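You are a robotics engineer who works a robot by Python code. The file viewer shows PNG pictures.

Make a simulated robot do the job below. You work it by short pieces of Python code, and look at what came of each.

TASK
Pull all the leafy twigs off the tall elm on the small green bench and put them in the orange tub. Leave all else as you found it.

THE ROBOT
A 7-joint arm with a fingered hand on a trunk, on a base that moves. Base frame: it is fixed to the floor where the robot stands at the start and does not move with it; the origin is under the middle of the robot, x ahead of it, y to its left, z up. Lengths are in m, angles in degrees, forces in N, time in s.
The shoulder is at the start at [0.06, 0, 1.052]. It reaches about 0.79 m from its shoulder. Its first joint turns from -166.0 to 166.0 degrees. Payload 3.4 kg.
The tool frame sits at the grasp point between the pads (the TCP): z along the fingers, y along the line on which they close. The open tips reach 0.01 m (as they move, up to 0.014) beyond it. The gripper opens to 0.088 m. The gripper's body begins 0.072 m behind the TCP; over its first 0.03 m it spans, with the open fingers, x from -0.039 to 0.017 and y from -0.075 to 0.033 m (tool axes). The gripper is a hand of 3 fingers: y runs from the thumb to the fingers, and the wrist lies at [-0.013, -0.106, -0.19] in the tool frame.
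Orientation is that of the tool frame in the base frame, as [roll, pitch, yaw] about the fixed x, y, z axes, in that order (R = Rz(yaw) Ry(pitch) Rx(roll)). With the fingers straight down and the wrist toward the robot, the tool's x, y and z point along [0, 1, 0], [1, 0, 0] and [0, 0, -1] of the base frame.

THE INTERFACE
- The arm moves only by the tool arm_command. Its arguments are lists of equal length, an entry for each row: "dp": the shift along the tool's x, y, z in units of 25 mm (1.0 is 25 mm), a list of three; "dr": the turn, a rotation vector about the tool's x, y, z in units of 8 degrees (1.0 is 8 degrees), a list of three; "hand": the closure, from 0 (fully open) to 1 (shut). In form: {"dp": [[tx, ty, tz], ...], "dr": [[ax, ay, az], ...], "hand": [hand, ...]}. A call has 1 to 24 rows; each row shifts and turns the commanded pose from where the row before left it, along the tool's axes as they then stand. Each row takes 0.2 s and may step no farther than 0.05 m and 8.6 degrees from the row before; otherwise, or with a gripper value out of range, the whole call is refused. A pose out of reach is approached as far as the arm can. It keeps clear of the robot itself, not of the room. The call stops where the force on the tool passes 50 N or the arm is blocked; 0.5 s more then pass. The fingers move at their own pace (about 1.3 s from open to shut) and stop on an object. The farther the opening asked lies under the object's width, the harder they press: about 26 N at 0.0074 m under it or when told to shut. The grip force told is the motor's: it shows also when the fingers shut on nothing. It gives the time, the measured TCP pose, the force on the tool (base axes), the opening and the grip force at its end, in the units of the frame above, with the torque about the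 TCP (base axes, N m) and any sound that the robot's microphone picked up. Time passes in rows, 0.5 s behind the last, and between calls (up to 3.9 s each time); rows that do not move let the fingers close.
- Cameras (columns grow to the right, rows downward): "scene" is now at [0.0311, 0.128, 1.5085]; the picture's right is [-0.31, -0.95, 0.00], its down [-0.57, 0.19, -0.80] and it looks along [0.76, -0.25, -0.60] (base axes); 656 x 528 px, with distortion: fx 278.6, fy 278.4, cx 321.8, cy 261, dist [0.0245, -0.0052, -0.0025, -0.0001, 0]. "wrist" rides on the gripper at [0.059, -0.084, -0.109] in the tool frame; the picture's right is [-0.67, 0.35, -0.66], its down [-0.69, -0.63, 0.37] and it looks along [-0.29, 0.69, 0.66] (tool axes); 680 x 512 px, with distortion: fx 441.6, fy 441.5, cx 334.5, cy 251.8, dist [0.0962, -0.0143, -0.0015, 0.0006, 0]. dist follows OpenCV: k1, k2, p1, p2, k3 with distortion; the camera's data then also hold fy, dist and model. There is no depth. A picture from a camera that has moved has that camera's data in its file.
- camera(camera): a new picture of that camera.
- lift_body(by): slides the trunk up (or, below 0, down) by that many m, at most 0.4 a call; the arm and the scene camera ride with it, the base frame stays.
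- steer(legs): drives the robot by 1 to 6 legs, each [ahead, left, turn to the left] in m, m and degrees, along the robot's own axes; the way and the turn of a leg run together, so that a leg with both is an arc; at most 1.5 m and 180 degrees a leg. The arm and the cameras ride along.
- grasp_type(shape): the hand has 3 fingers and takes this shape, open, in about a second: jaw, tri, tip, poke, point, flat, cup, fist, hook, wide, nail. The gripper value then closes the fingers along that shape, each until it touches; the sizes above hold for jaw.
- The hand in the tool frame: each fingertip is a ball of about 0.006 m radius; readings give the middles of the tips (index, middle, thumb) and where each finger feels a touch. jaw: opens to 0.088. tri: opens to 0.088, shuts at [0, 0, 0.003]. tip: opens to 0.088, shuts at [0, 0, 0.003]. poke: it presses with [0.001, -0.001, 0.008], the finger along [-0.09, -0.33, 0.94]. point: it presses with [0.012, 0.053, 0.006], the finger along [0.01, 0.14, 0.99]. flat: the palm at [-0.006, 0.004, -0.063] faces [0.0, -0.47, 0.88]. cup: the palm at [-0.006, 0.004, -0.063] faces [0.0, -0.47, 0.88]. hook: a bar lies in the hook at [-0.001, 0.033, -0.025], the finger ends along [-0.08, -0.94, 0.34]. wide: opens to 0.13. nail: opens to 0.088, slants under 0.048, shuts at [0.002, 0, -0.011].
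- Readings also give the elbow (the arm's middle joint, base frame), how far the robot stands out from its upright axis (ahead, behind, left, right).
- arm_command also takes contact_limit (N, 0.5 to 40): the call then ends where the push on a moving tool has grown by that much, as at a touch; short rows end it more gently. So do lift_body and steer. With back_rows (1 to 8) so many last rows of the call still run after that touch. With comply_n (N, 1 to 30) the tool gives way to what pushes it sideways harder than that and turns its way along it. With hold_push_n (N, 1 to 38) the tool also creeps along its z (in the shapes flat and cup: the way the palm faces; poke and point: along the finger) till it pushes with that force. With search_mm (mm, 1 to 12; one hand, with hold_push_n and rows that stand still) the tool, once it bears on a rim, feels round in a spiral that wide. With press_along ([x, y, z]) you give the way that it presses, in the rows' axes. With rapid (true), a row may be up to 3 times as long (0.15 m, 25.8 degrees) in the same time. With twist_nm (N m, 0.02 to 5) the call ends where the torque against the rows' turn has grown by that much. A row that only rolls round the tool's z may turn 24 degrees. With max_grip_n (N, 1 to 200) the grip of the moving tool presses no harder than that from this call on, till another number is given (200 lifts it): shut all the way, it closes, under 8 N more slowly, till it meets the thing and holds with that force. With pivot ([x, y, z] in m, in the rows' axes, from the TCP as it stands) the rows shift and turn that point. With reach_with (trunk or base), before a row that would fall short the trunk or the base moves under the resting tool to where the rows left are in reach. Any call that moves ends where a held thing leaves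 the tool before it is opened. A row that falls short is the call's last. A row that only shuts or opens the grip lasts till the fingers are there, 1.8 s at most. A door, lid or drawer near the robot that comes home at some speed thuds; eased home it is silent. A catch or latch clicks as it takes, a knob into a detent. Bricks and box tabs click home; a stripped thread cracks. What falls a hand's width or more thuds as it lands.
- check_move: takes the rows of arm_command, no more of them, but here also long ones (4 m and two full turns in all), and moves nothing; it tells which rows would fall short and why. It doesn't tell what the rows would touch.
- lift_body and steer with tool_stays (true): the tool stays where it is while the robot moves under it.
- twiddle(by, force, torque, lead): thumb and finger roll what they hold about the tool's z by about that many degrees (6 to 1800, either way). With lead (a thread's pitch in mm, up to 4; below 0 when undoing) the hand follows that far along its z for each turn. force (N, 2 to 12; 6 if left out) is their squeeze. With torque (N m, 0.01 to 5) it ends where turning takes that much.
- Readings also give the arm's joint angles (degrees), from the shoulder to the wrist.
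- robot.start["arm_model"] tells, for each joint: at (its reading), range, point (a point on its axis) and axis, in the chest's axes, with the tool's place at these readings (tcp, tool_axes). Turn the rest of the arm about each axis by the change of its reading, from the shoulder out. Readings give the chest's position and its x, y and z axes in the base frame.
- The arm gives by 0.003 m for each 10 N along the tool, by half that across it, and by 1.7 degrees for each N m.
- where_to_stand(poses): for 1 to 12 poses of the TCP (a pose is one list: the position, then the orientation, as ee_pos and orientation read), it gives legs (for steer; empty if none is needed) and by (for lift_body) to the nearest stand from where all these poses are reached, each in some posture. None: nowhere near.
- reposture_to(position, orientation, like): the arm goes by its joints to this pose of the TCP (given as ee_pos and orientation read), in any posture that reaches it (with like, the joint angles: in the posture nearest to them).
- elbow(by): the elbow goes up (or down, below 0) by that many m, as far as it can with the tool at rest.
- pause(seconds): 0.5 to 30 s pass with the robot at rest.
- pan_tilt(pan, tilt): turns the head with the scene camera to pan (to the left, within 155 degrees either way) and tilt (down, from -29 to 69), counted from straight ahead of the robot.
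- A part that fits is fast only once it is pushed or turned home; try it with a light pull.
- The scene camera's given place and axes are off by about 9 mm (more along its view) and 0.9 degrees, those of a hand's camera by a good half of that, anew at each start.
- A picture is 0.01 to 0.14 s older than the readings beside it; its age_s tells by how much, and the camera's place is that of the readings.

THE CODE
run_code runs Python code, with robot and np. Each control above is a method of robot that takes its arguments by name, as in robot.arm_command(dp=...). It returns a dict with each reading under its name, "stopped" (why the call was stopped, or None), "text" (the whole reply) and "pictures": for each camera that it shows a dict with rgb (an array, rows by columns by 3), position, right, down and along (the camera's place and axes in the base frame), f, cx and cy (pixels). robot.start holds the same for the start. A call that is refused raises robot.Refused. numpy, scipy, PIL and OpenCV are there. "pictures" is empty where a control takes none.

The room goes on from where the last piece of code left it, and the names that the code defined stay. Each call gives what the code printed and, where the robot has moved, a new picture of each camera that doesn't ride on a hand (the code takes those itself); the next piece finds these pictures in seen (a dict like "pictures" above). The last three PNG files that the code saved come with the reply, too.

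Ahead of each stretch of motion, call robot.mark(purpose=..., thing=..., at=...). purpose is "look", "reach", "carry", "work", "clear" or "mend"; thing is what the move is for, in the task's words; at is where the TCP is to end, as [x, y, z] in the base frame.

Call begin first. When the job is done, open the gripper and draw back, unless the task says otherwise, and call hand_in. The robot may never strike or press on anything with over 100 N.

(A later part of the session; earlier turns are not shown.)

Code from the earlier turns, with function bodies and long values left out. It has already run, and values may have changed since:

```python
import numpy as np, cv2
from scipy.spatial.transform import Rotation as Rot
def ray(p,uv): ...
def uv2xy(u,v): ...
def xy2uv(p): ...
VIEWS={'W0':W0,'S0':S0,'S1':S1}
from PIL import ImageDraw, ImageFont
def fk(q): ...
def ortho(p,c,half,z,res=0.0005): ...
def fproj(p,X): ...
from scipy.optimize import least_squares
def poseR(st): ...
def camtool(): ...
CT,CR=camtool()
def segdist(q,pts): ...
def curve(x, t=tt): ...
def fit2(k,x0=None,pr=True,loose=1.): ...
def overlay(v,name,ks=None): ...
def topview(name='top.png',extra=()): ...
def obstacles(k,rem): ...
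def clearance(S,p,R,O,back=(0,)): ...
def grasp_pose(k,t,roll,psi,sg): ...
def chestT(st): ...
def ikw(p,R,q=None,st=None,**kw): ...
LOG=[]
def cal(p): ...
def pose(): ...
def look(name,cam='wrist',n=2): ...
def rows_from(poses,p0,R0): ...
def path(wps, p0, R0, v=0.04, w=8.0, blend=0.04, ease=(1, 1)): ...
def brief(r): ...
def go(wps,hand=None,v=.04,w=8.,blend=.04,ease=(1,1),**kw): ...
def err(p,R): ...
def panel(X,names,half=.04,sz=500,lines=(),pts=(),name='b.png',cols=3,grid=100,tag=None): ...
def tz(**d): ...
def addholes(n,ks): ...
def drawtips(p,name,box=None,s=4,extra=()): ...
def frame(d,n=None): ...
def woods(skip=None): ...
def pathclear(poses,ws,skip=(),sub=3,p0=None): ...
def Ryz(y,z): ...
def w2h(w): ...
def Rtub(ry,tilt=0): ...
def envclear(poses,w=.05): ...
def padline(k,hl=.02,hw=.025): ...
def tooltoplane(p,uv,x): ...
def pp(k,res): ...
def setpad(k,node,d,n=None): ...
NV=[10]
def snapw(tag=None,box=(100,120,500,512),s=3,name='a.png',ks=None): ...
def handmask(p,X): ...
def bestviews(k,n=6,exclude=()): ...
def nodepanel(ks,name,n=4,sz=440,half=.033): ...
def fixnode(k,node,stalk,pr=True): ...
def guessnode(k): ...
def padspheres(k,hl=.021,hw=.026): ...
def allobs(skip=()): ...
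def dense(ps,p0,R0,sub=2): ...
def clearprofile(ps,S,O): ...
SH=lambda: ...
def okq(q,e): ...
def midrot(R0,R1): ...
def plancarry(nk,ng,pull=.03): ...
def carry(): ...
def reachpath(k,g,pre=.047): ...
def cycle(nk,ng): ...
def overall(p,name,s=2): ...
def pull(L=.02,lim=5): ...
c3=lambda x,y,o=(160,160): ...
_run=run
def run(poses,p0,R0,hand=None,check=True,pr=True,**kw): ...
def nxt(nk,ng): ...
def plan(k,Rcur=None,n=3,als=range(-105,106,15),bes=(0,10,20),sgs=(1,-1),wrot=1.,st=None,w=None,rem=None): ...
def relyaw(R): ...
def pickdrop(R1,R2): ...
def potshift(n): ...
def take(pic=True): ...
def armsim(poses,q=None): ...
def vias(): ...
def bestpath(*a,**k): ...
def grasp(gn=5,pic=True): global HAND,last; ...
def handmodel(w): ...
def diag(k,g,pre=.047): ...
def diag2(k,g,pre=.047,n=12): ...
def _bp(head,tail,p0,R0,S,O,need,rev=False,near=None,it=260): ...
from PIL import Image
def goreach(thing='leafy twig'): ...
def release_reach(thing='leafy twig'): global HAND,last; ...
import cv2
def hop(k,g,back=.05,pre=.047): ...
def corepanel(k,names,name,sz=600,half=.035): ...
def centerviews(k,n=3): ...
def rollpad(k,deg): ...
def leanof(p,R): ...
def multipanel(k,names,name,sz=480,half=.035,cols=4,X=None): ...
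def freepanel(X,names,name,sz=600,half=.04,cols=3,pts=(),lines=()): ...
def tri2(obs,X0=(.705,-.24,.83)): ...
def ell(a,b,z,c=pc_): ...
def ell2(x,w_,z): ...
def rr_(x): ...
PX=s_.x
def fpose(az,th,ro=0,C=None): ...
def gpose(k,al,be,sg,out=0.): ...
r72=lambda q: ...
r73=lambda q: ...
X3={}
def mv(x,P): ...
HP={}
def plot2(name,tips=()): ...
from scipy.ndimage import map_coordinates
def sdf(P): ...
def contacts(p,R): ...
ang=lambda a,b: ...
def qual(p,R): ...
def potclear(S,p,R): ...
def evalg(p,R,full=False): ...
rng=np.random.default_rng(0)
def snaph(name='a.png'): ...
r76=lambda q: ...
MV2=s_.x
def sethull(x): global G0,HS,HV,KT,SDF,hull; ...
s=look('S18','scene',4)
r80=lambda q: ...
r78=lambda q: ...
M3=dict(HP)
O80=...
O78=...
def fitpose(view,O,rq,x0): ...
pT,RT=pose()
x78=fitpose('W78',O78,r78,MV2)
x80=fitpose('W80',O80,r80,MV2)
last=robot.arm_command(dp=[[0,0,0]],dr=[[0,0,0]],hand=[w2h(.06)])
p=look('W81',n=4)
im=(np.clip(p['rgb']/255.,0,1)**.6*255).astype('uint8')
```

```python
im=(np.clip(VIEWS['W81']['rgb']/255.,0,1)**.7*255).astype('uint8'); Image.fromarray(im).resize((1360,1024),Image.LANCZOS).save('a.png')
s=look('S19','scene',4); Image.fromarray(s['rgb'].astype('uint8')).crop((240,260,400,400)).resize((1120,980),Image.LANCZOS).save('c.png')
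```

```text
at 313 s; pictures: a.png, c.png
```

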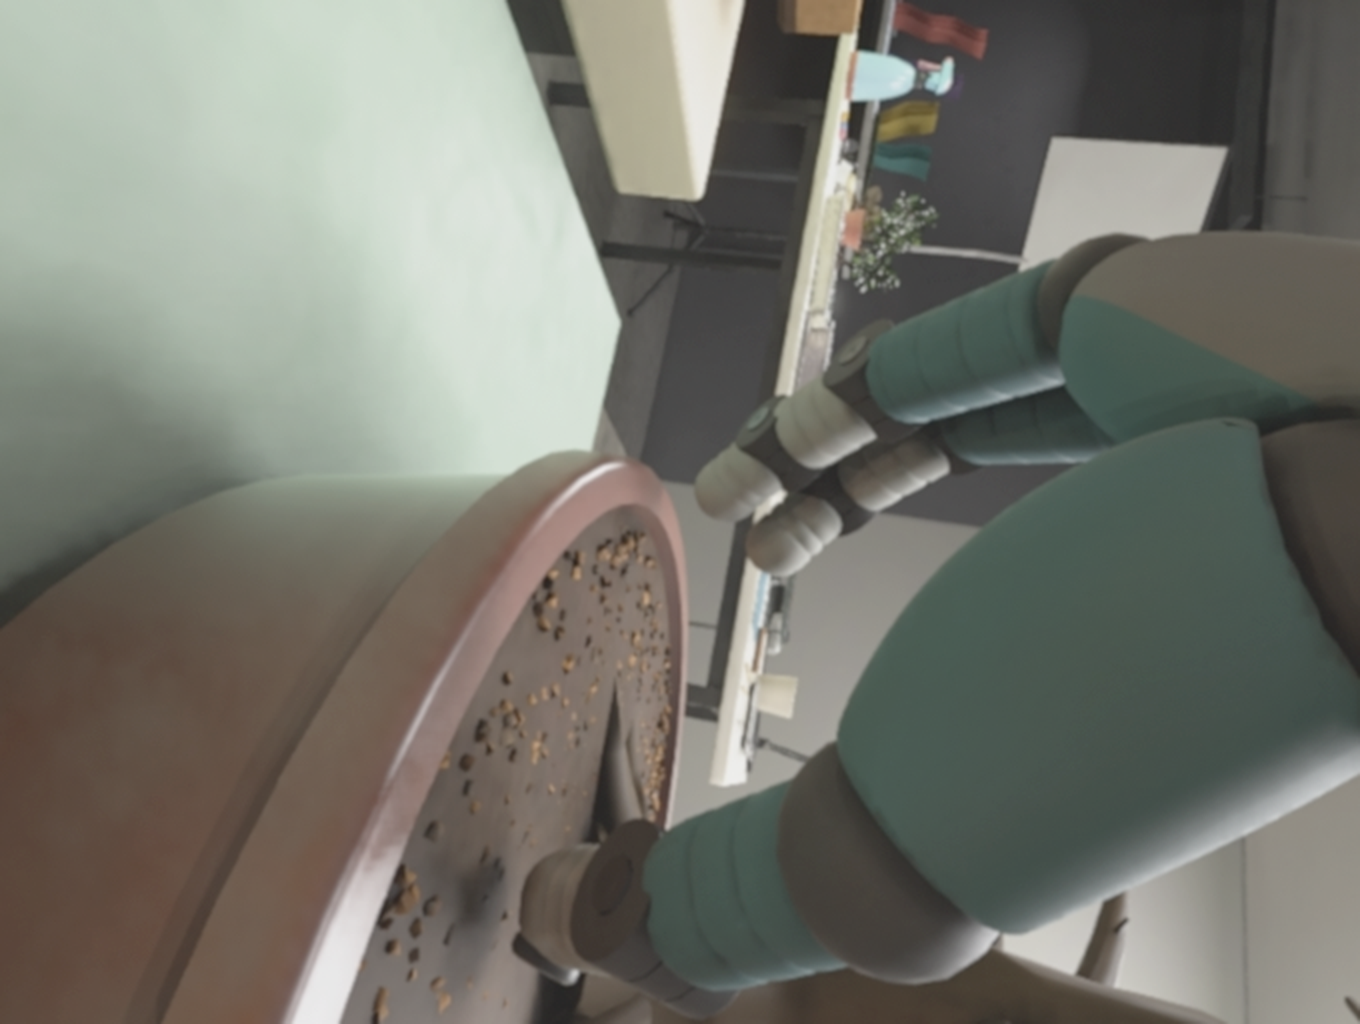

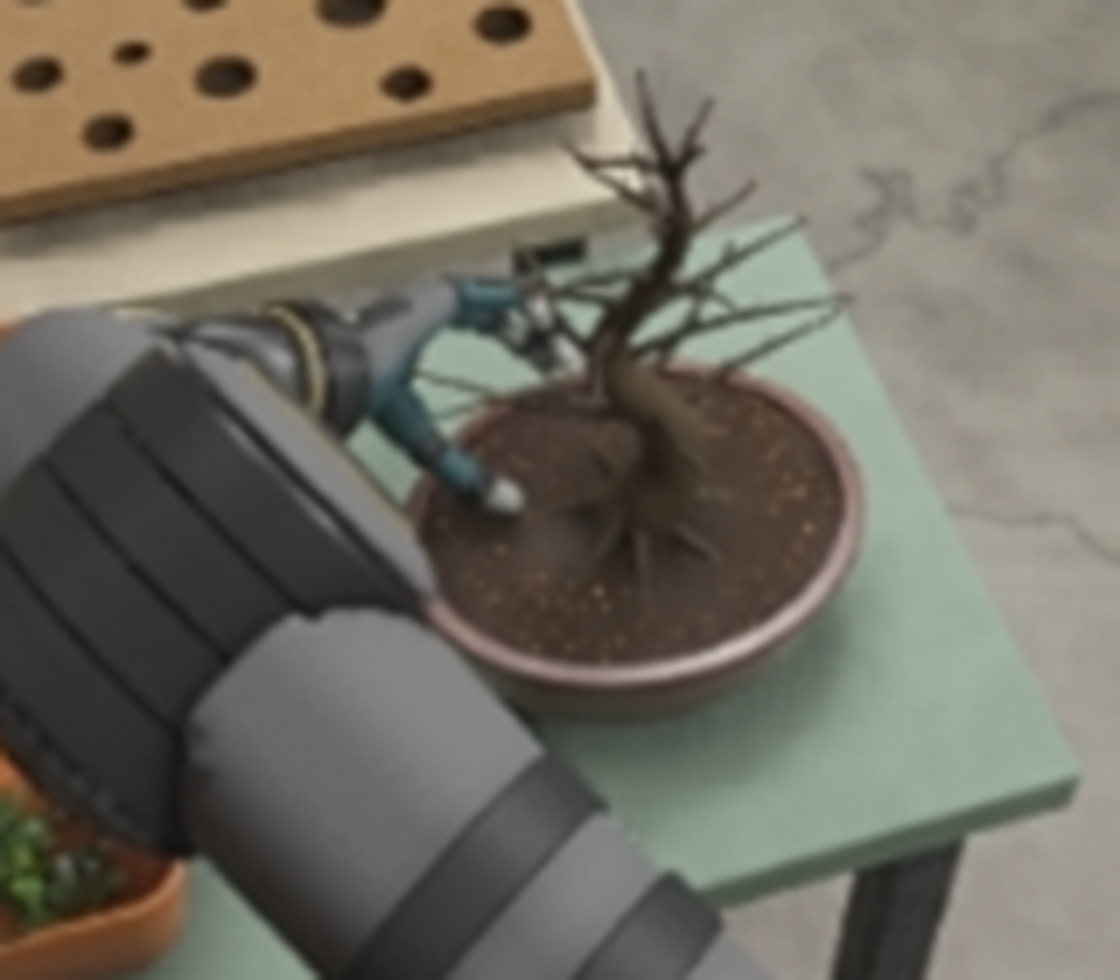

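```python
pT,RT=pose(); CAMP=np.array([.059,-.084,-.109]); CR=np.array([[-.67,.35,-.66],[-.69,-.63,.37],[-.29,.69,.66]])
def camuv(p,R,X):
    q=((np.atleast_2d(X)-p)@R-CAMP)@CR.T; return np.c_[334.5+441.6*q[:,0]/q[:,2],251.8+441.6*q[:,1]/q[:,2]]
G=np.array([[*uv2xy(u_,v_),.765] for u_ in(.08,.14,.2,.26) for v_ in(.27,.32,.37)])
for (u_,v_,z_,az,th,ro) in((.2,.33,.9,15,20,15),(.2,.33,.88,15,25,10),(.22,.33,.9,20,20,10),(.2,.32,.88,10,30,10)):
    p_,R_,b_=fpose(az,th,ro,C=np.r_[uv2xy(u_,v_),z_]); ps=path([(pT-RT[:,2]*.06,RT,.04),(p_,R_)],pT,RT,v=.035); S_=handmodel(.06)
    print((u_,v_,z_,az,th,ro),len(ps),'wood %.0f'%(1e3*clearprofile(dense(ps,pT,RT),S_,woods()).min()),envclear(ps,.06),armsim(ps)); print(camuv(p_,R_,G).round().astype(int).tolist())
```

```text
(0.2, 0.33, 0.9, 15, 20, 15) 9 wood 14 {'wall': 134, 'rim': 22, 'floor': 74} {'arm_tree': 67, 'arm_wall': 78, 'ikerr': np.float64(0.0001), 'j4': (75, 121), 'j6': (29, 64), 'j7': 120, 'lean': 38}
[[204, 286], [159, 236], [104, 174], [176, 357], [119, 307], [47, 242], [137, 455], [62, 409], [-39, 346], [79, 599], [-27, 567], [-184, 520]]
(0.2, 0.33, 0.88, 15, 25, 10) 8 wood 14 {'wall': 126, 'rim': 22, 'floor': 74} {'arm_tree': 67, 'arm_wall': 74, 'ikerr': np.float64(0.0002), 'j4': (75, 115), 'j6': (32, 63), 'j7': 105, 'lean': 43}
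[[233, 252], [194, 198], [143, 129], [203, 323], [152, 269], [86, 198], [161, 419], [93, 370], [-1, 301], [102, 556], [5, 522], [-143, 471]]
(0.22, 0.33, 0.9, 20, 20, 10) 9 wood 14 {'wall': 140, 'rim': 22, 'floor': 74} {'arm_tree': 67, 'arm_wall': 80, 'ikerr': np.float64(0.0001), 'j4': (75, 125), 'j6': (27, 63), 'j7': 115, 'lean': 34}
[[236, 265], [197, 214], [152, 153], [205, 326], [157, 273], [99, 208], [164, 408], [102, 355], [22, 287], [105, 525], [19, 477], [-99, 412]]
(0.2, 0.32, 0.88, 10, 30, 10) 7 wood 14 {'wall': 123, 'rim': 23, 'floor': 74} {'arm_tree': 67, 'arm_wall': 66, 'ikerr': np.float64(0.0002), 'j4': (75, 110), 'j6': (40, 63), 'j7': 97, 'lean': 47}
[[213, 214], [171, 155], [116, 77], [180, 289], [126, 233], [51, 154], [137, 389], [64, 341], [-45, 270], [77, 527], [-29, 501], [-202, 459]]
at 313 s; pictures: none, as the robot has not moved
```

```python
p_,R_,b_=fpose(20,20,10,C=np.r_[uv2xy(.22,.335),.885])
robot.mark(purpose='mend',thing='leafy twig that dropped off the pot rim',at=p_.tolist())
r=go([(pT-RT[:,2]*.06,RT,.04),(p_,R_)],v=.035); print(err(p_,R_))
p=look('W82',n=4); NV[0]=83
im=(np.clip(p['rgb']/255.,0,1)**.7*255).astype('uint8'); Image.fromarray(im).resize((1360,1024),Image.LANCZOS).save('a.png')
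```

```text
{'stopped': 'stopped in row 15: the arm was blocked (forearm on something outside); the commanded pose is now the measured one', 't': 317.4, 'ee_pos': [0.8169, -0.2857, 0.8684], 'orientation': [119.6, -8.3, -127.8], 'wrist_force': [-1.2, -0.1, 0.2], 'torque': [-0.03, 0.01, 0.02], 'grip_width': 0.0623, 'grasp_force': 0.0, 'fingertips': [[0.0045, 0.0371, 0.0031], [-0.009, 0.0374, 0.0033], [0.0003, -0.0387, 0.0025]], 'joint angles': [-66.0, 84.9, -36.4, 78.4, -42.4, 83.5, 150.9], 'elbow': [1.1573, -0.2675, 1.1], "joints allow a turn about the tool's z of": [70.0, -330.0], 'the wrist leant on something, up to 44 N': '', 'hardest press of base, trunk or arm so far': '41 N', 'stops so far': 1, 'stopped in row 15': 'the arm was blocked (forearm on something outside); the commanded pose is now the measured one'}
(array([ 5. , 63.7, 35.5]), array([  2.1, -35.9,  10.4]))
at 317 s; hardest press of base, trunk or arm so far: 41 N; pictures: scene, a.png
```

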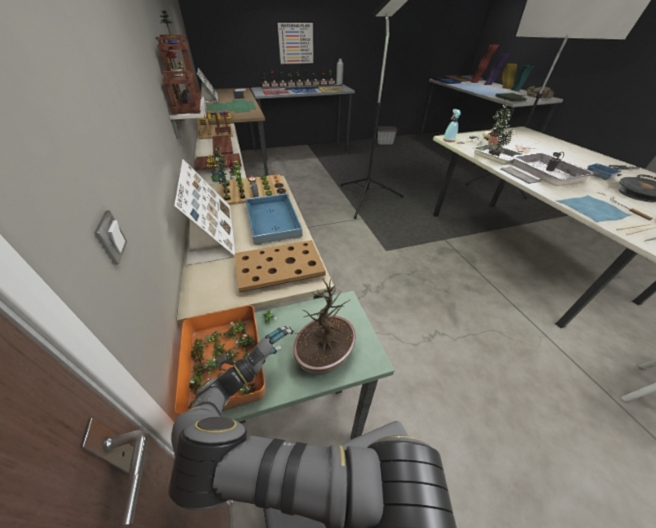

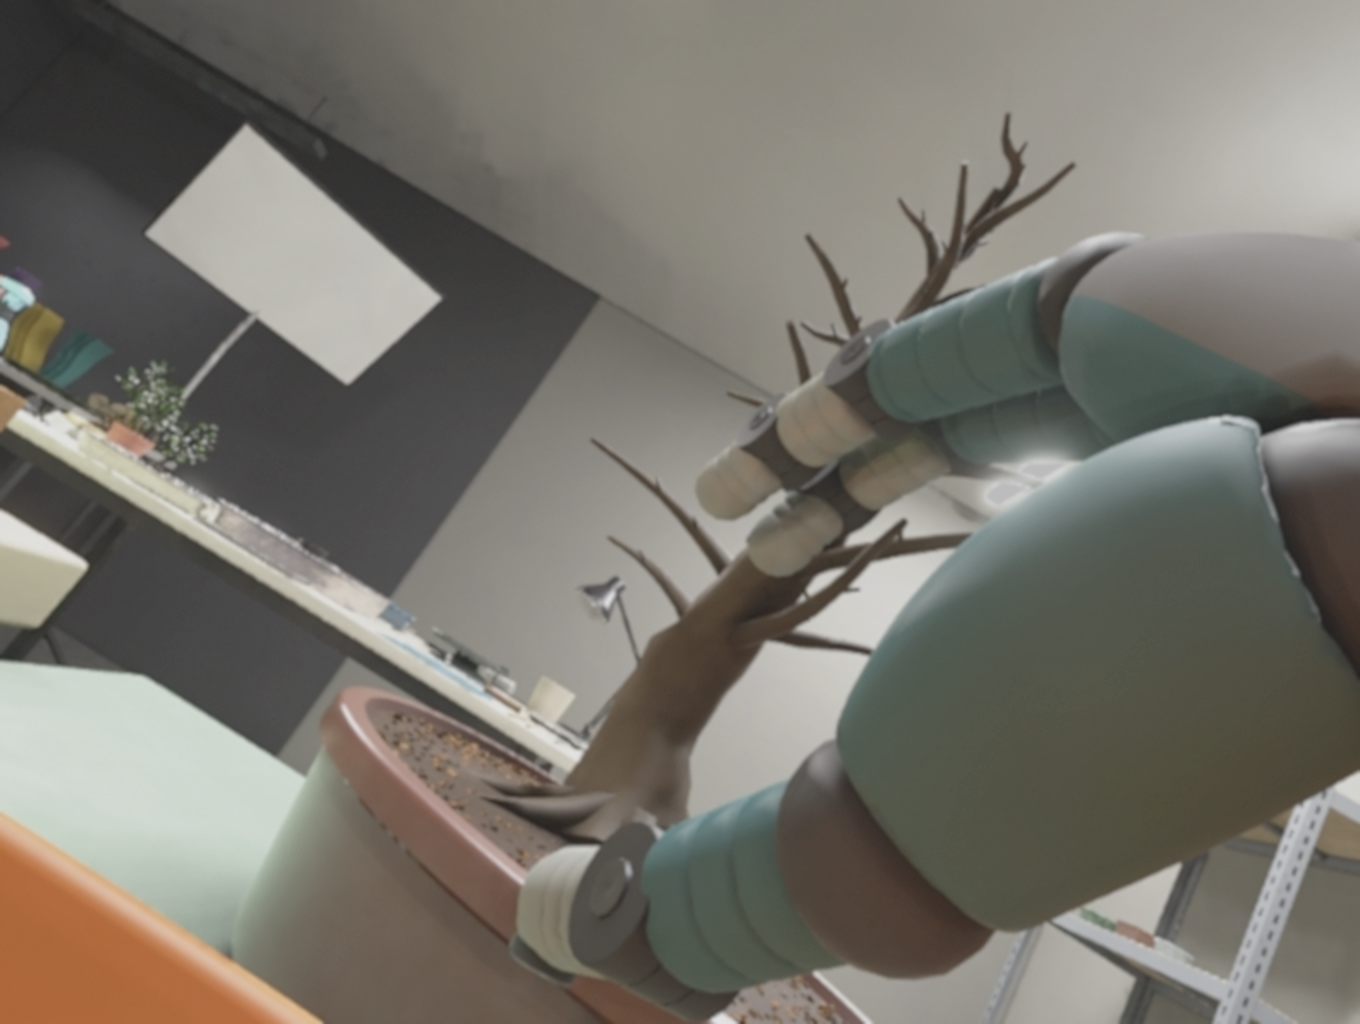

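```python
print(LOG[-1]['text'])
print('target',p_,R_.round(2)); print('start',pT,RT.round(2)); print(len(LOG))
ps=path([(pT-RT[:,2]*.06,RT,.04),(p_,R_)],pT,RT,v=.035); print(len(ps)); print(np.round(rows_from(ps,pT,RT),2))
```

```text
t: 317.4
ee_pos: [0.8169, -0.2857, 0.8684]
orientation: [119.6, -8.3, -127.8]
wrist_force: [-1.2, -0.1, 0.2]
torque: [-0.03, 0.01, 0.02]
grip_width: 0.0623
grasp_force: 0.0
shape: jaw
fingertips: [[0.0045, 0.0371, 0.0031], [-0.009, 0.0374, 0.0033], [0.0003, -0.0387, 0.0025]]
joint angles: [-66.0, 84.9, -36.4, 78.4, -42.4, 83.5, 150.9]
elbow: [1.1573, -0.2675, 1.1]
joints allow a turn about the tool's z of: [70.0, -330.0]
the wrist leant on something, up to 44 N
trunk travel left (down, up): [-0.575, 0.015]
robot x, y, heading: [1.1944, 0.0244, -149.2]
stands out: [0.501, 0.268, 0.324, 0.279]
chest position: [1.1978, 0.0217, 1.1025]
chest axes: [[-0.8586, -0.5127, 0.0003], [0.5127, -0.8586, -0.0012], [0.0009, -0.0009, 1.0]]
head pan, tilt: [-20.1, 41.9]
hardest press of base, trunk or arm so far: 41 N
stops so far: 1
stopped in row 15: the arm was blocked (forearm on something outside); the commanded pose is now the measured one
target [ 0.841  -0.2972  0.8874] [[ 0.32 -0.91 -0.28]
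 [-0.88 -0.39  0.26]
 [-0.34  0.16 -0.93]]
start [ 0.7161 -0.2125  0.8386] [[-0.14 -0.99 -0.03]
 [-0.69  0.07  0.72]
 [-0.71  0.12 -0.7 ]]
72
9
[[[-0.   -0.   -0.45]
  [ 0.   -0.01 -0.97]
  [ 0.03 -0.58 -0.99]
  [ 0.07 -0.8  -0.43]
  [ 0.16 -0.84 -0.32]
  [ 0.25 -0.81 -0.35]
  [ 0.34 -0.77 -0.36]
  [ 0.32 -0.54 -0.28]
  [ 0.17 -0.24 -0.13]]

 [[ 0.    0.   -0.  ]
  [ 0.    0.    0.  ]
  [-0.12  0.21 -0.16]
  [-0.4   0.66 -0.51]
  [-0.4   0.66 -0.51]
  [-0.4   0.66 -0.51]
  [-0.4   0.66 -0.51]
  [-0.3   0.5  -0.38]
  [-0.14  0.23 -0.18]]]
at 317 s; hardest press of base, trunk or arm so far: 41 N; pictures: none, as the robot has not moved
```

```python
import types
used={}
for n_,f_ in list(globals().items()):
    if isinstance(f_,types.FunctionType) and f_.__globals__ is globals():
        def names(c): 
            s=set(c.co_names)
            for k in c.co_consts:
                if isinstance(k,types.CodeType): s|=names(k)
            return s
        for g_ in names(f_.__code__):
            if g_ in globals() and not callable(globals()[g_]) and not isinstance(globals()[g_],types.ModuleType): used.setdefault(g_,[]).append(n_)
print({k:v[:4] for k,v in used.items()})
```

```text
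{'robot': ['stack', 'snap', 'pose', 'release_reach'], 'T': ['Rc', 'virt', 'ik', 'BA'], 'V': ['uv2xy', 'xy2uv', 'envclear', 'armsim'], 'N0': ['uv2xy', 'xy2uv', 'envclear', 'armsim'], 'U': ['uv2xy', 'xy2uv'], 'last': ['snap', 'ikw', 'plan', 'armsim'], 'VIEWS': ['snap', 'ob', 'BA', 'soilmatch'], 'FONT': ['show', 'topview', 'panel', 'nodepanel'], 'R0': ['fk'], 'PT': ['fk'], 'AX': ['fk'], 'Q0': ['fk'], 'T0': ['fk'], 'r_': ['ik', 'BA', 'fit2', 'path'], 'QR': ['ik'], 'c_': ['ortho', 'fproj', 'trunkc', 'obstacles'], 'F0': ['BA', 'cal'], 'TIPW': ['BA'], 'FS': ['BA', 'cal'], 'x': ['BA', 'fittwig', 'fit2', 'fixnode'], 'TIPS': ['BA'], 'PTS': ['BA', 'addholes'], 'MOUNT': ['BA', 'cal'], 'W4': ['BA'], 'O': ['soilmatch'], 'CT': ['toolpose'], 'CR': ['toolpose', 'camuv'], 'zz': ['trunkc', 'trunk_at'], 'zk': ['trunkc'], 'TRUNK': ['trunk_at', 'overlay', 'topview', 'obstacles'], 'TR': ['ob_', 'refit'], 'Vv': ['ob_', 'refit'], 'TW': ['refit'], 'G': ['refit'], 'COL': ['overlay', 'overall'], 'OB': ['fit2'], 'TU': ['fit2'], 'HEAD': ['relyaw', 'Rtub'], 'YLO': ['relyaw'], 'REM': ['plan', 'woods', 'pathclear', 'armsim'], 'WO': ['plan', 'reachpath', 'release_reach', 'pickdrop'], 'CMD': ['run'], 'DEL': ['run', 'nxt'], 'ZV': ['panel', 'tz'], 'PAD': ['padspheres', 'padline', 'setpad', 'snapw'], 'OFF': ['setpad', 'snapw', 'guessnode', 'nodepanel'], 'NODE': ['setpad', 'guessnode', 'fixnode', 'corepanel'], 'CUR': ['reachpath', 'snapw', 'release_reach', 'grasp'], 'NV': ['snapw', 'carry', 'snaph'], 'HAND': ['release_reach', 'grasp', '_run'], 'VIN': ['grasp'], 'GONE': ['bestviews', 'carry', 'centerviews'], 'ZK': ['nodepanel', 'fixnode', 'corepanel', 'multipanel'], 'NOBS': ['fixnode'], 'INTUB': ['pickdrop', 'carry'], 'NEAR': ['vias', 'bestpath', 'diag2'], 'LOG': ['_run'], 'LEAN': ['_bp', 'diag2', '_bp0'], 'ZF':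 ['freepanel', 'tri2', 'rr_'], 'tt': ['ell', 'ell2'], 'IN_': ['rr_'], 'OUT_': ['rr_'], 'C17': ['fpose', 'mv'], 'HV': ['plot2', 'snaph', 'sethull'], 'PX': ['plot2', 'potclear'], 'hull': ['plot2', 'snaph', 'sethull'], 'HP': ['plot2'], 'G0': ['sdf', 'sethull'], 'GS': ['sdf', 'sethull'], 'SDF': ['sdf', 'sethull'], 'DG': ['contacts'], 'HH': ['contacts'], 'DR': ['contacts'], 'PERT': ['evalg'], 'WD': ['evalg'], 'RT': ['evalg'], 'ALLP': ['sethull'], 'KT': ['sethull'], 'HS': ['sethull'], 'M3': ['fitpose'], 'rng': ['fitpose'], 'CAMP': ['camuv']}
at 317 s; hardest press of base, trunk or arm so far: 41 N; pictures: none, as the robot has not moved
```

```python
del camuv
t_new,CR=camtool(); print(t_new,CT,CR.T.round(3))
pm,Rm=pose(); print(pm-last['ee_pos'],np.degrees(Rot.from_matrix(poseR(last).T@Rm).magnitude()))
_run1=_run
def _run(poses,p0,R0_,hand=None,check=True,pr=True,**kw):
    assert np.linalg.norm(p0-np.array(last['ee_pos']))<.007 and np.degrees(Rot.from_matrix(poseR(last).T@R0_).magnitude())<2, 'start pose disagrees with the reading'
    return _run1(poses,p0,R0_,hand,check,pr,**kw)
s=look('S20','scene',6)
A_=VIEWS['S19']['rgb'].astype('uint8'); B_=s['rgb'].astype('uint8')
Image.fromarray(B_).crop((60,250,420,528)).resize((1800,1390),Image.LANCZOS).save('a.png')
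Image.fromarray(A_).crop((60,250,420,528)).resize((1800,1390),Image.LANCZOS).save('b.png')
q=np.radians(last['joint angles']); c_,A2=chestT(last); J_=fk(q)[2]@A2.T+c_
for j in J_: print(xy2uv(j).round(3),j[2].round(3))
print([n for n in VIEWS if n[0]=='S'])
```

```text
[ 0.0589 -0.0844 -0.1096] [ 0.0598 -0.0836 -0.1096] [[-0.67   0.349 -0.656]
 [-0.686 -0.63   0.365]
 [-0.286  0.694  0.661]]
[ 0.0009  0.0006 -0.0011] 0.12091282182609919
[0.623 0.222] 0.949
[0.623 0.222] 1.103
[0.596 0.295] 1.11
[0.512 0.46 ] 1.098
[0.441 0.497] 1.03
[0.306 0.507] 0.868
[0.278 0.443] 0.877
['S0', 'S1', 'S2', 'S3', 'S4', 'S5', 'S6', 'S7', 'S17', 'S18', 'S19', 'S20']
at 317 s; hardest press of base, trunk or arm so far: 41 N; pictures: a.png, b.png
```

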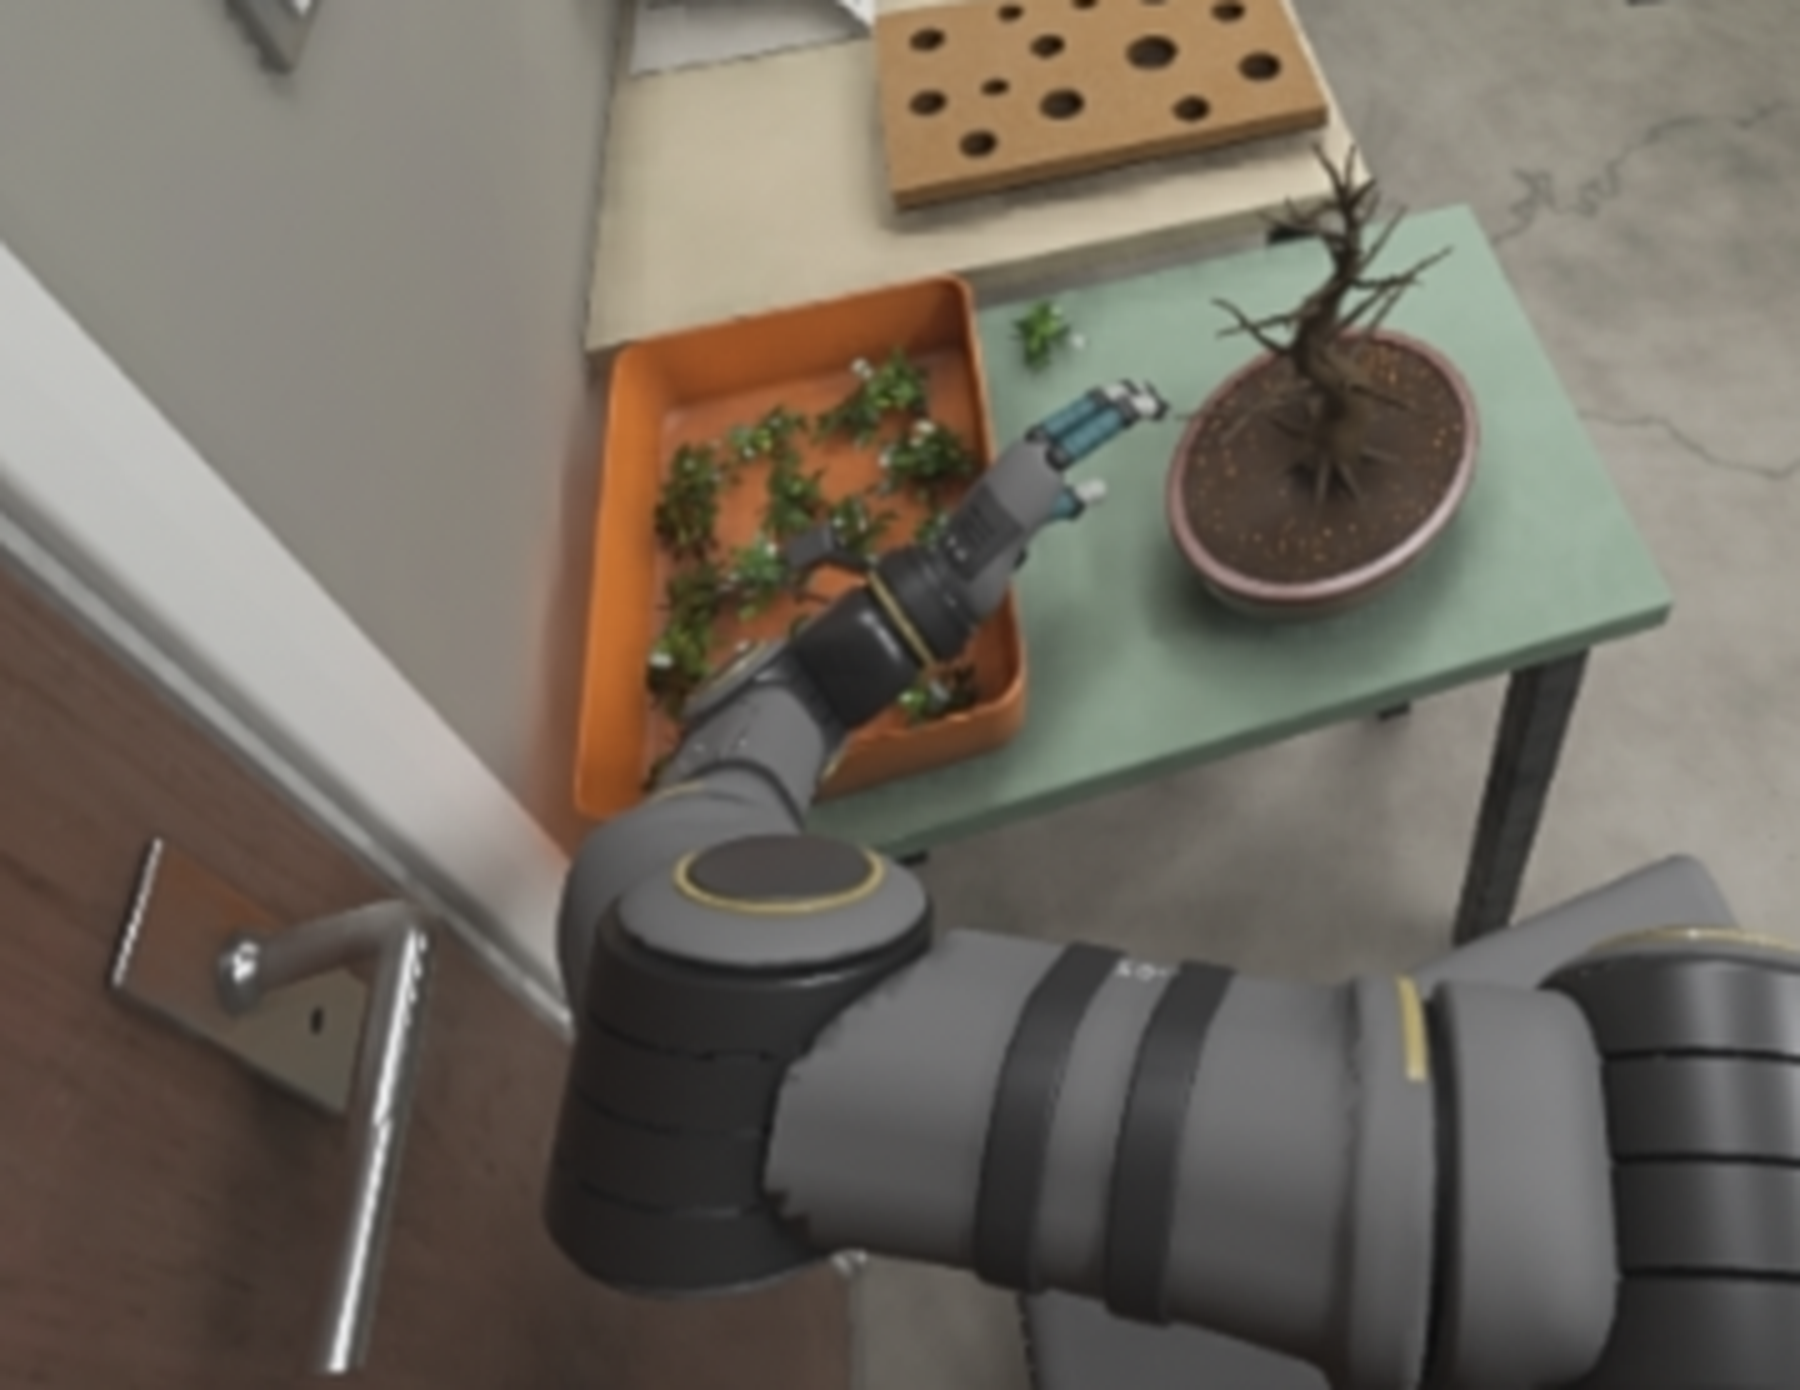

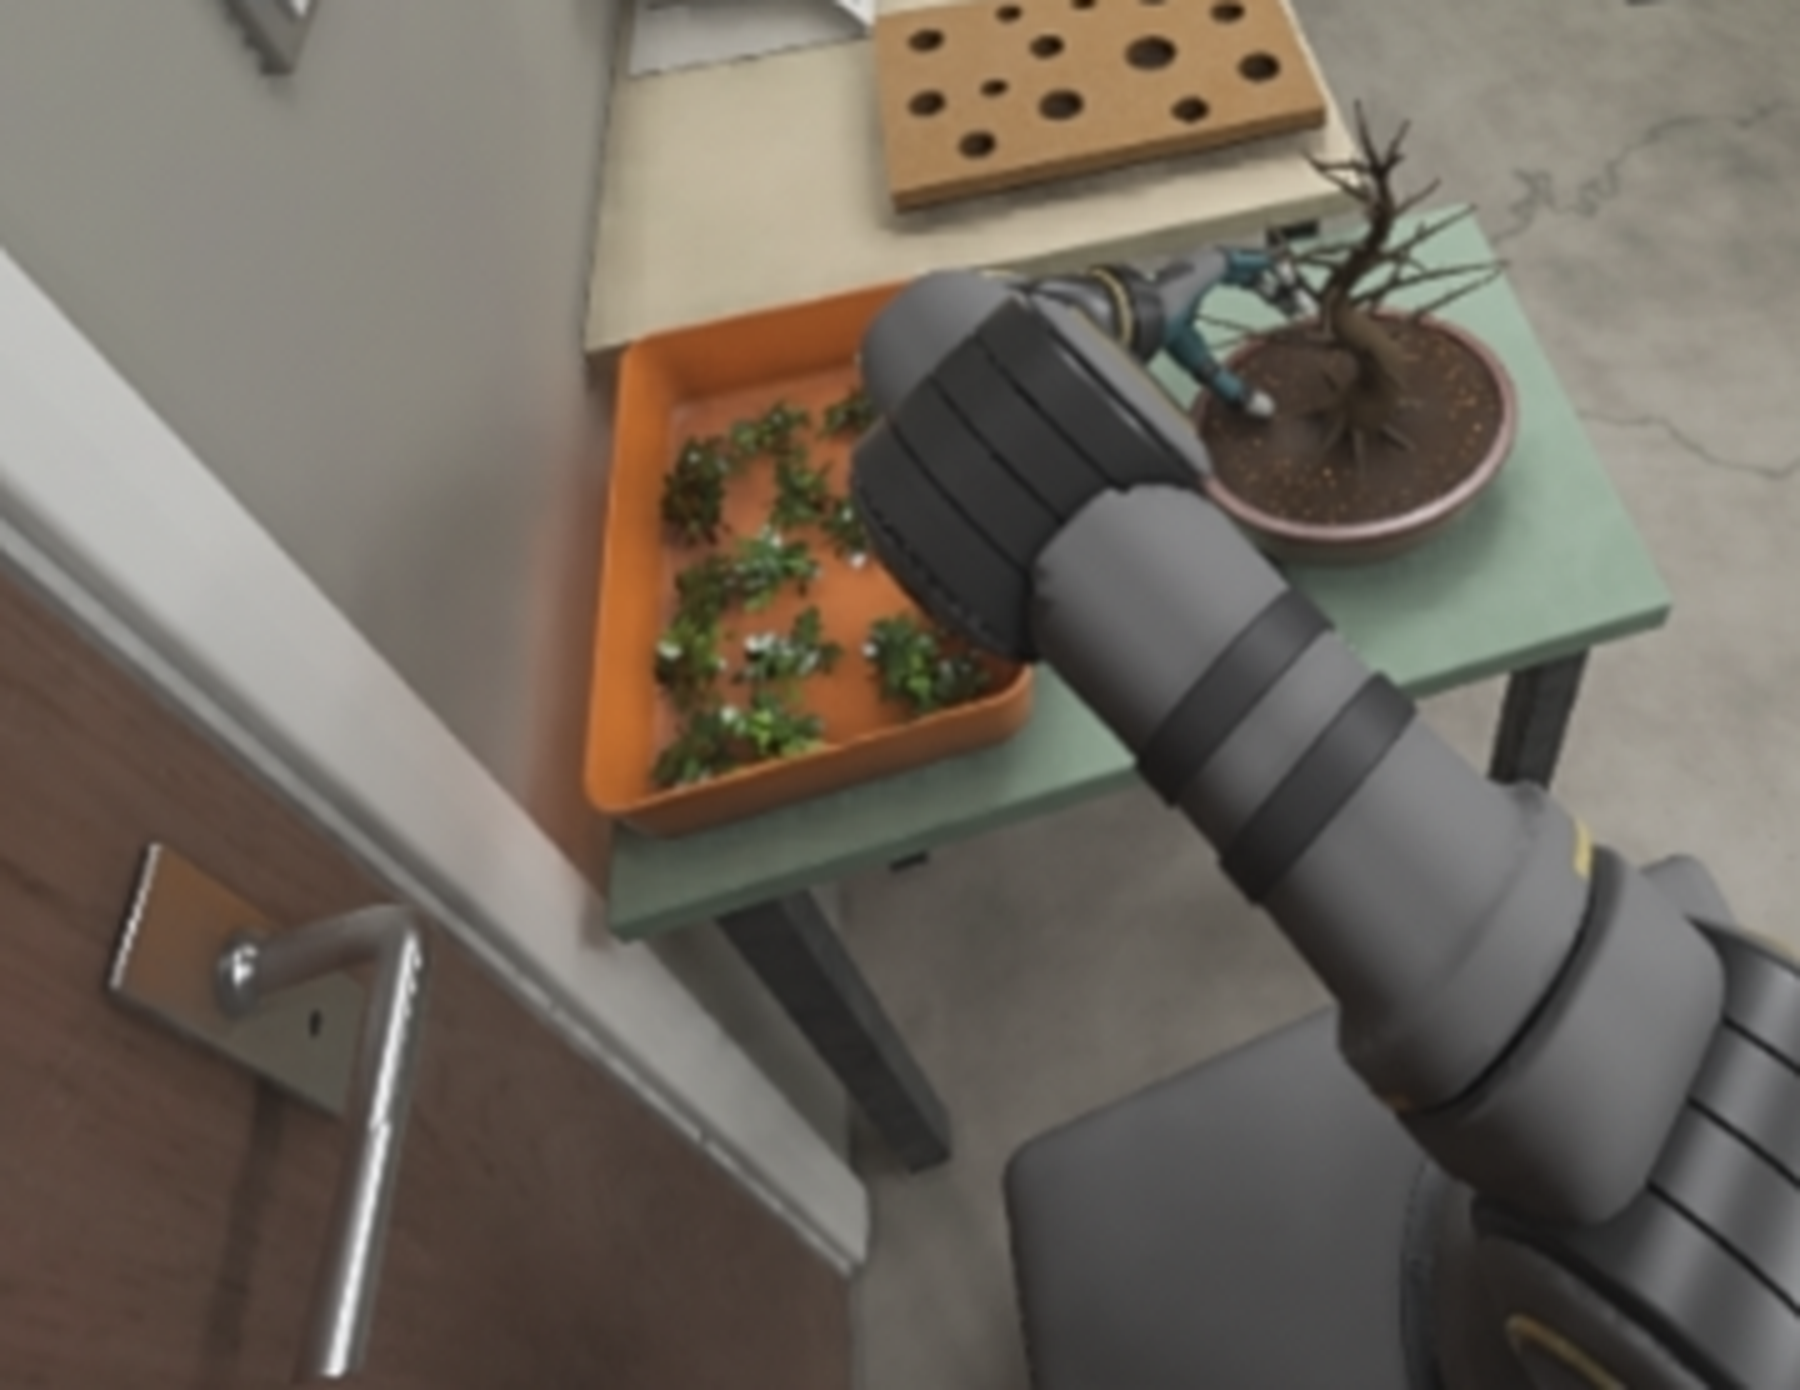

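```python
def rimfit(view,pts,x0,z=.8237):
    f_=lambda x:segdist(fproj(VIEWS[view],ell2([x[0],x[1],PX[2],PX[3],x[2]],0,z)),np.array(pts,float))[0].ravel()
    s=least_squares(f_,x0,x_scale=[.001,.001,.02]); return s.x,np.abs(s.fun).mean()
ims=[]
for n in('S19','S20'):
    o=ortho(VIEWS[n],(0.75,-0.2),.2,.8237,.0005)[0]; ims.append(np.clip(o,0,255).astype('uint8'))
Image.fromarray(np.hstack(ims)).save('a.png')
Image.fromarray(np.hstack([np.array(Image.fromarray(VIEWS[n]['rgb'].astype('uint8')).crop((285,265,375,380)).resize((900,1150),Image.BICUBIC)) for n in('S19','S20')])).save('b.png')
```

```text
at 317 s; hardest press of base, trunk or arm so far: 41 N; pictures: a.png, b.png
```

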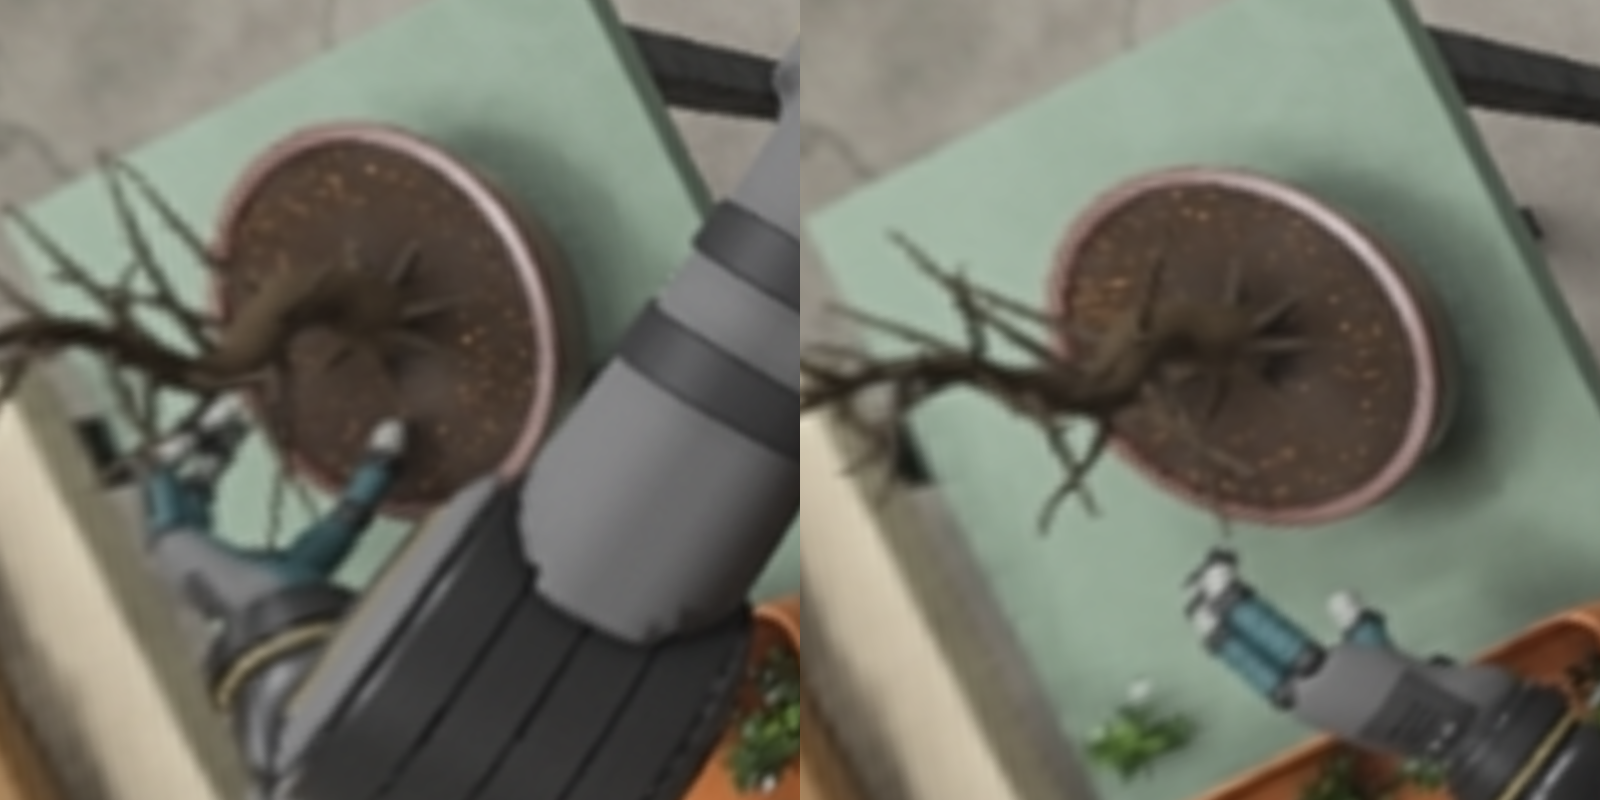

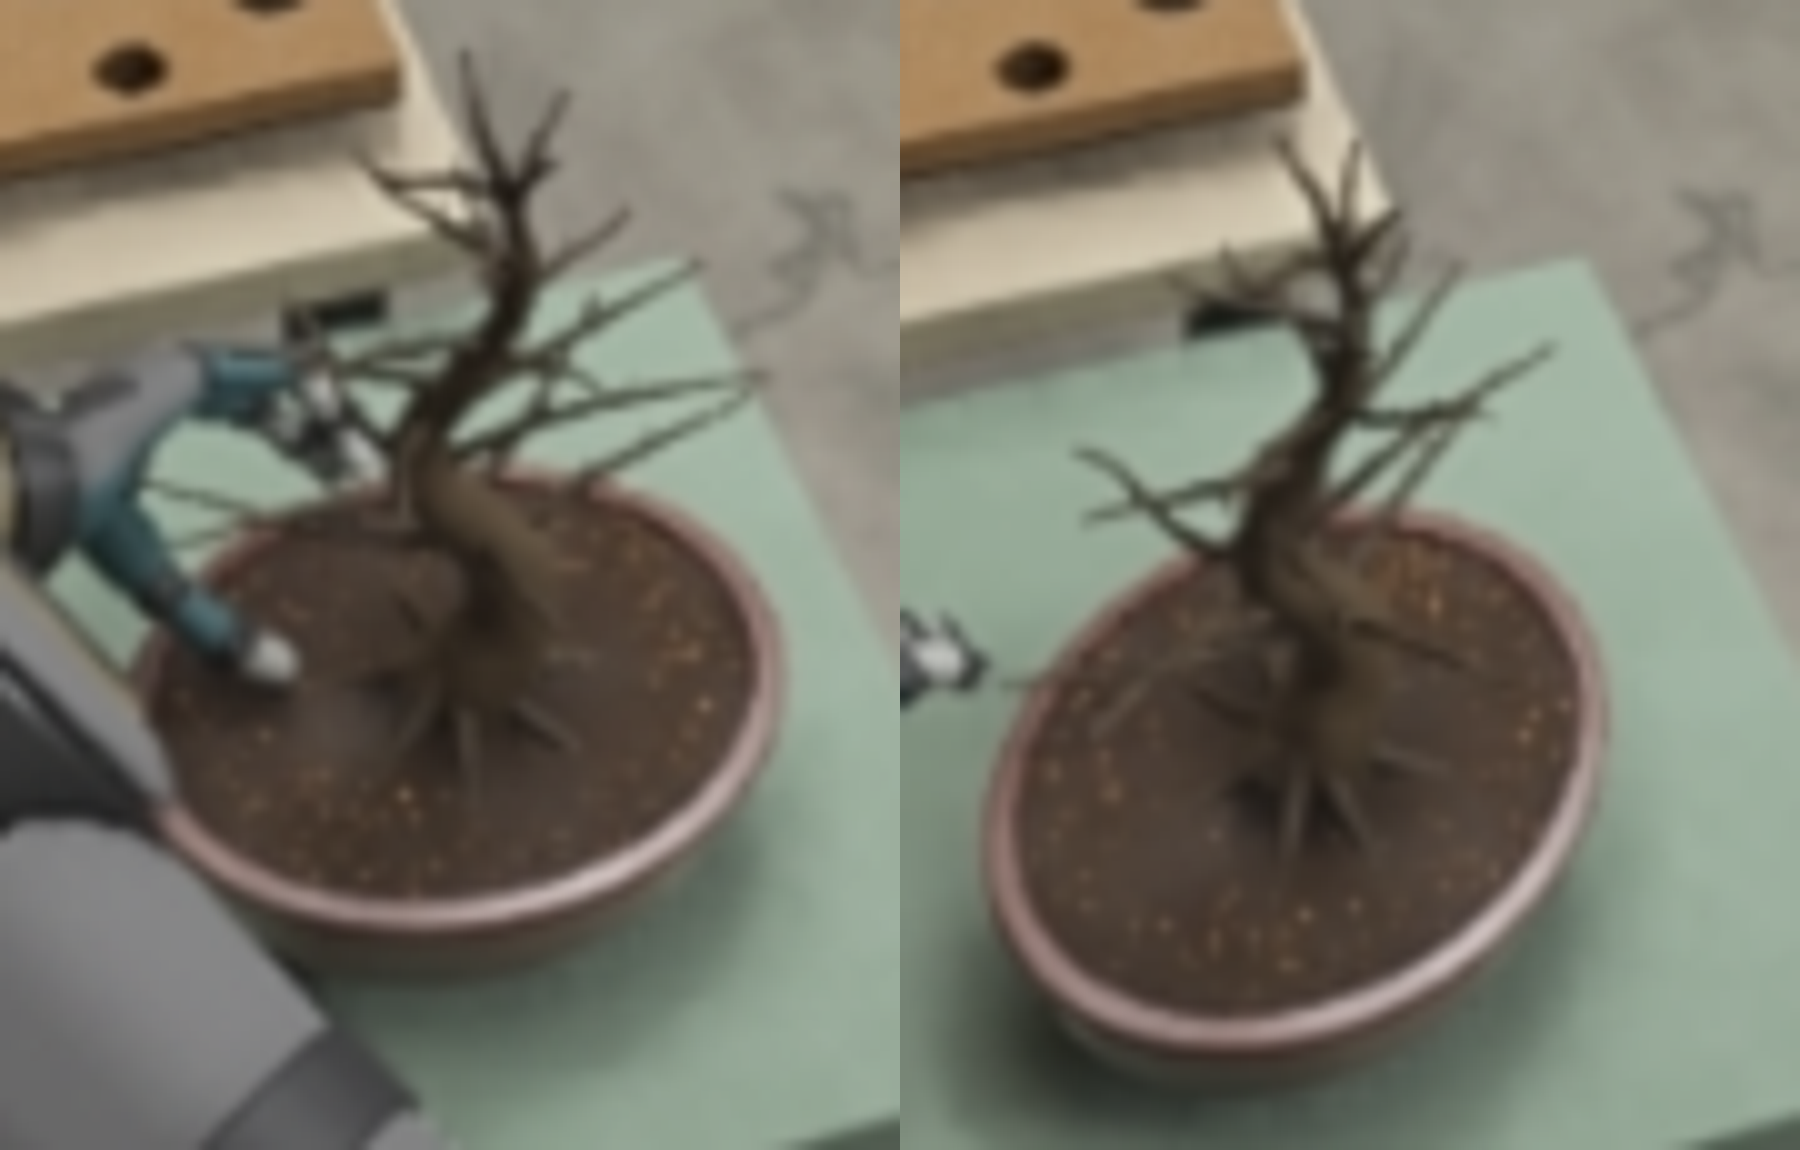

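```python
def rimmap(view,cen=(0.755,-0.165),half=.15,res=.0005):
    o,P=ortho(VIEWS[view],cen,half,.8237,res); o=o.astype(float); red=(o[...,0]-o[...,1])/(o.sum(2)+30); return cv2.GaussianBlur(red,(0,0),1.5),P
def potfit(view,x0,cen=(0.755,-0.165),half=.15):
    # outer edge of the rim = reddish inside, greenish outside; only the half that is not the pot's visible wall
    m,P=rimmap(view,cen,half); cam=np.array(VIEWS[view]['position'])[:2]
    def samp(E): return map_coordinates(m,[(cen[1]-E[:,1])/.0005+m.shape[0]/2,(E[:,0]-cen[0])/.0005+m.shape[0]/2],order=1,mode='nearest')
    o=cv2.GaussianBlur(ortho(VIEWS[view],cen,half,.8237,.0005)[0].astype(float).sum(2),(0,0),1.5)
    def sampo(E): return map_coordinates(o,[(cen[1]-E[:,1])/.0005+m.shape[0]/2,(E[:,0]-cen[0])/.0005+m.shape[0]/2],order=1,mode='nearest')
    def cost(x):
        X_=[x[0],x[1],x[3],x[4],x[2]]; return -np.clip(sampo(ell2(X_,.005,0))-sampo(ell2(X_,.0115,0)),-20,90).mean()
    from scipy.optimize import minimize
    bs=min((minimize(lambda y:cost(np.r_[x0[:2]+y[:2]*.003,x0[2]+y[2]*.05,PX[2],PX[3]-.003]),rng.normal(size=3)*1.5,method='Nelder-Mead') for i in range(12)),key=lambda s:s.fun)
    return np.r_[x0[:2]+bs.x[:2]*.003,x0[2]+bs.x[2]*.05],bs.fun
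fa,ca=potfit('S19',np.array([.74,-.158,.44])); fb,cb=potfit('S20',np.array([.77,-.17,1.05])); print(fa,np.degrees(fa[2]),ca,fb,np.degrees(fb[2]),cb,'shift',(fb-fa)[:2].round(4),np.degrees(fb[2]-fa[2]))
ims=[]
for n,f_ in(('S19',fa),('S20',fb)):
    im=Image.fromarray(np.clip(ortho(VIEWS[n],(0.755,-0.165),.15,.8237,.0003)[0],0,255).astype('uint8')); d_=ImageDraw.Draw(im)
    for w_ in(0,.0083): E=ell2([f_[0],f_[1],PX[2],PX[3]-.003,f_[2]],w_,0); d_.line([((x-.755)/.0003+500,(-.165-y)/.0003+500) for x,y,_ in E],fill='cyan')
    ims.append(np.array(im))
Image.fromarray(np.hstack(ims)).save('a.png')
sv=VIEWS['S20']
def hitz(view,px,z):
    d_=np.array(ray(VIEWS[view],np.array(px,float))); d_=(d_[-1] if d_.ndim>1 else d_).ravel(); o_=np.array(VIEWS[view]['position']); return o_+d_*(z-o_[2])/d_[2]
for nm_,px,z in(('twig',(60+1042/5,250+335/5),.768),('bench edge',(60+1000/5,250+308/5),.757),('bench edge2',(60+1400/5,250+218/5),.757),('tub corner',(60+965/5,250+280/5),.821)): X_=hitz('S20',np.array(px)-.4,z); print(nm_,X_.round(3),xy2uv(X_).round(3))
```

```text
[ 0.7373 -0.1602  0.4534] 25.980188849349933 -80.23213396577975 [ 0.7673 -0.1739  0.9286] 53.20382716478485 -83.90510416339438 shift [ 0.03   -0.0137] 27.223638315434915
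twig [ 0.68  -0.389  0.768] [0.035 0.344]
bench edge [ 0.655 -0.43   0.757] [-0.006  0.369]
bench edge2 [ 0.515 -0.159  0.757] [-0.005  0.064]
tub corner [ 0.684 -0.436  0.821] [0.017 0.387]
at 317 s; hardest press of base, trunk or arm so far: 41 N; pictures: a.png
```

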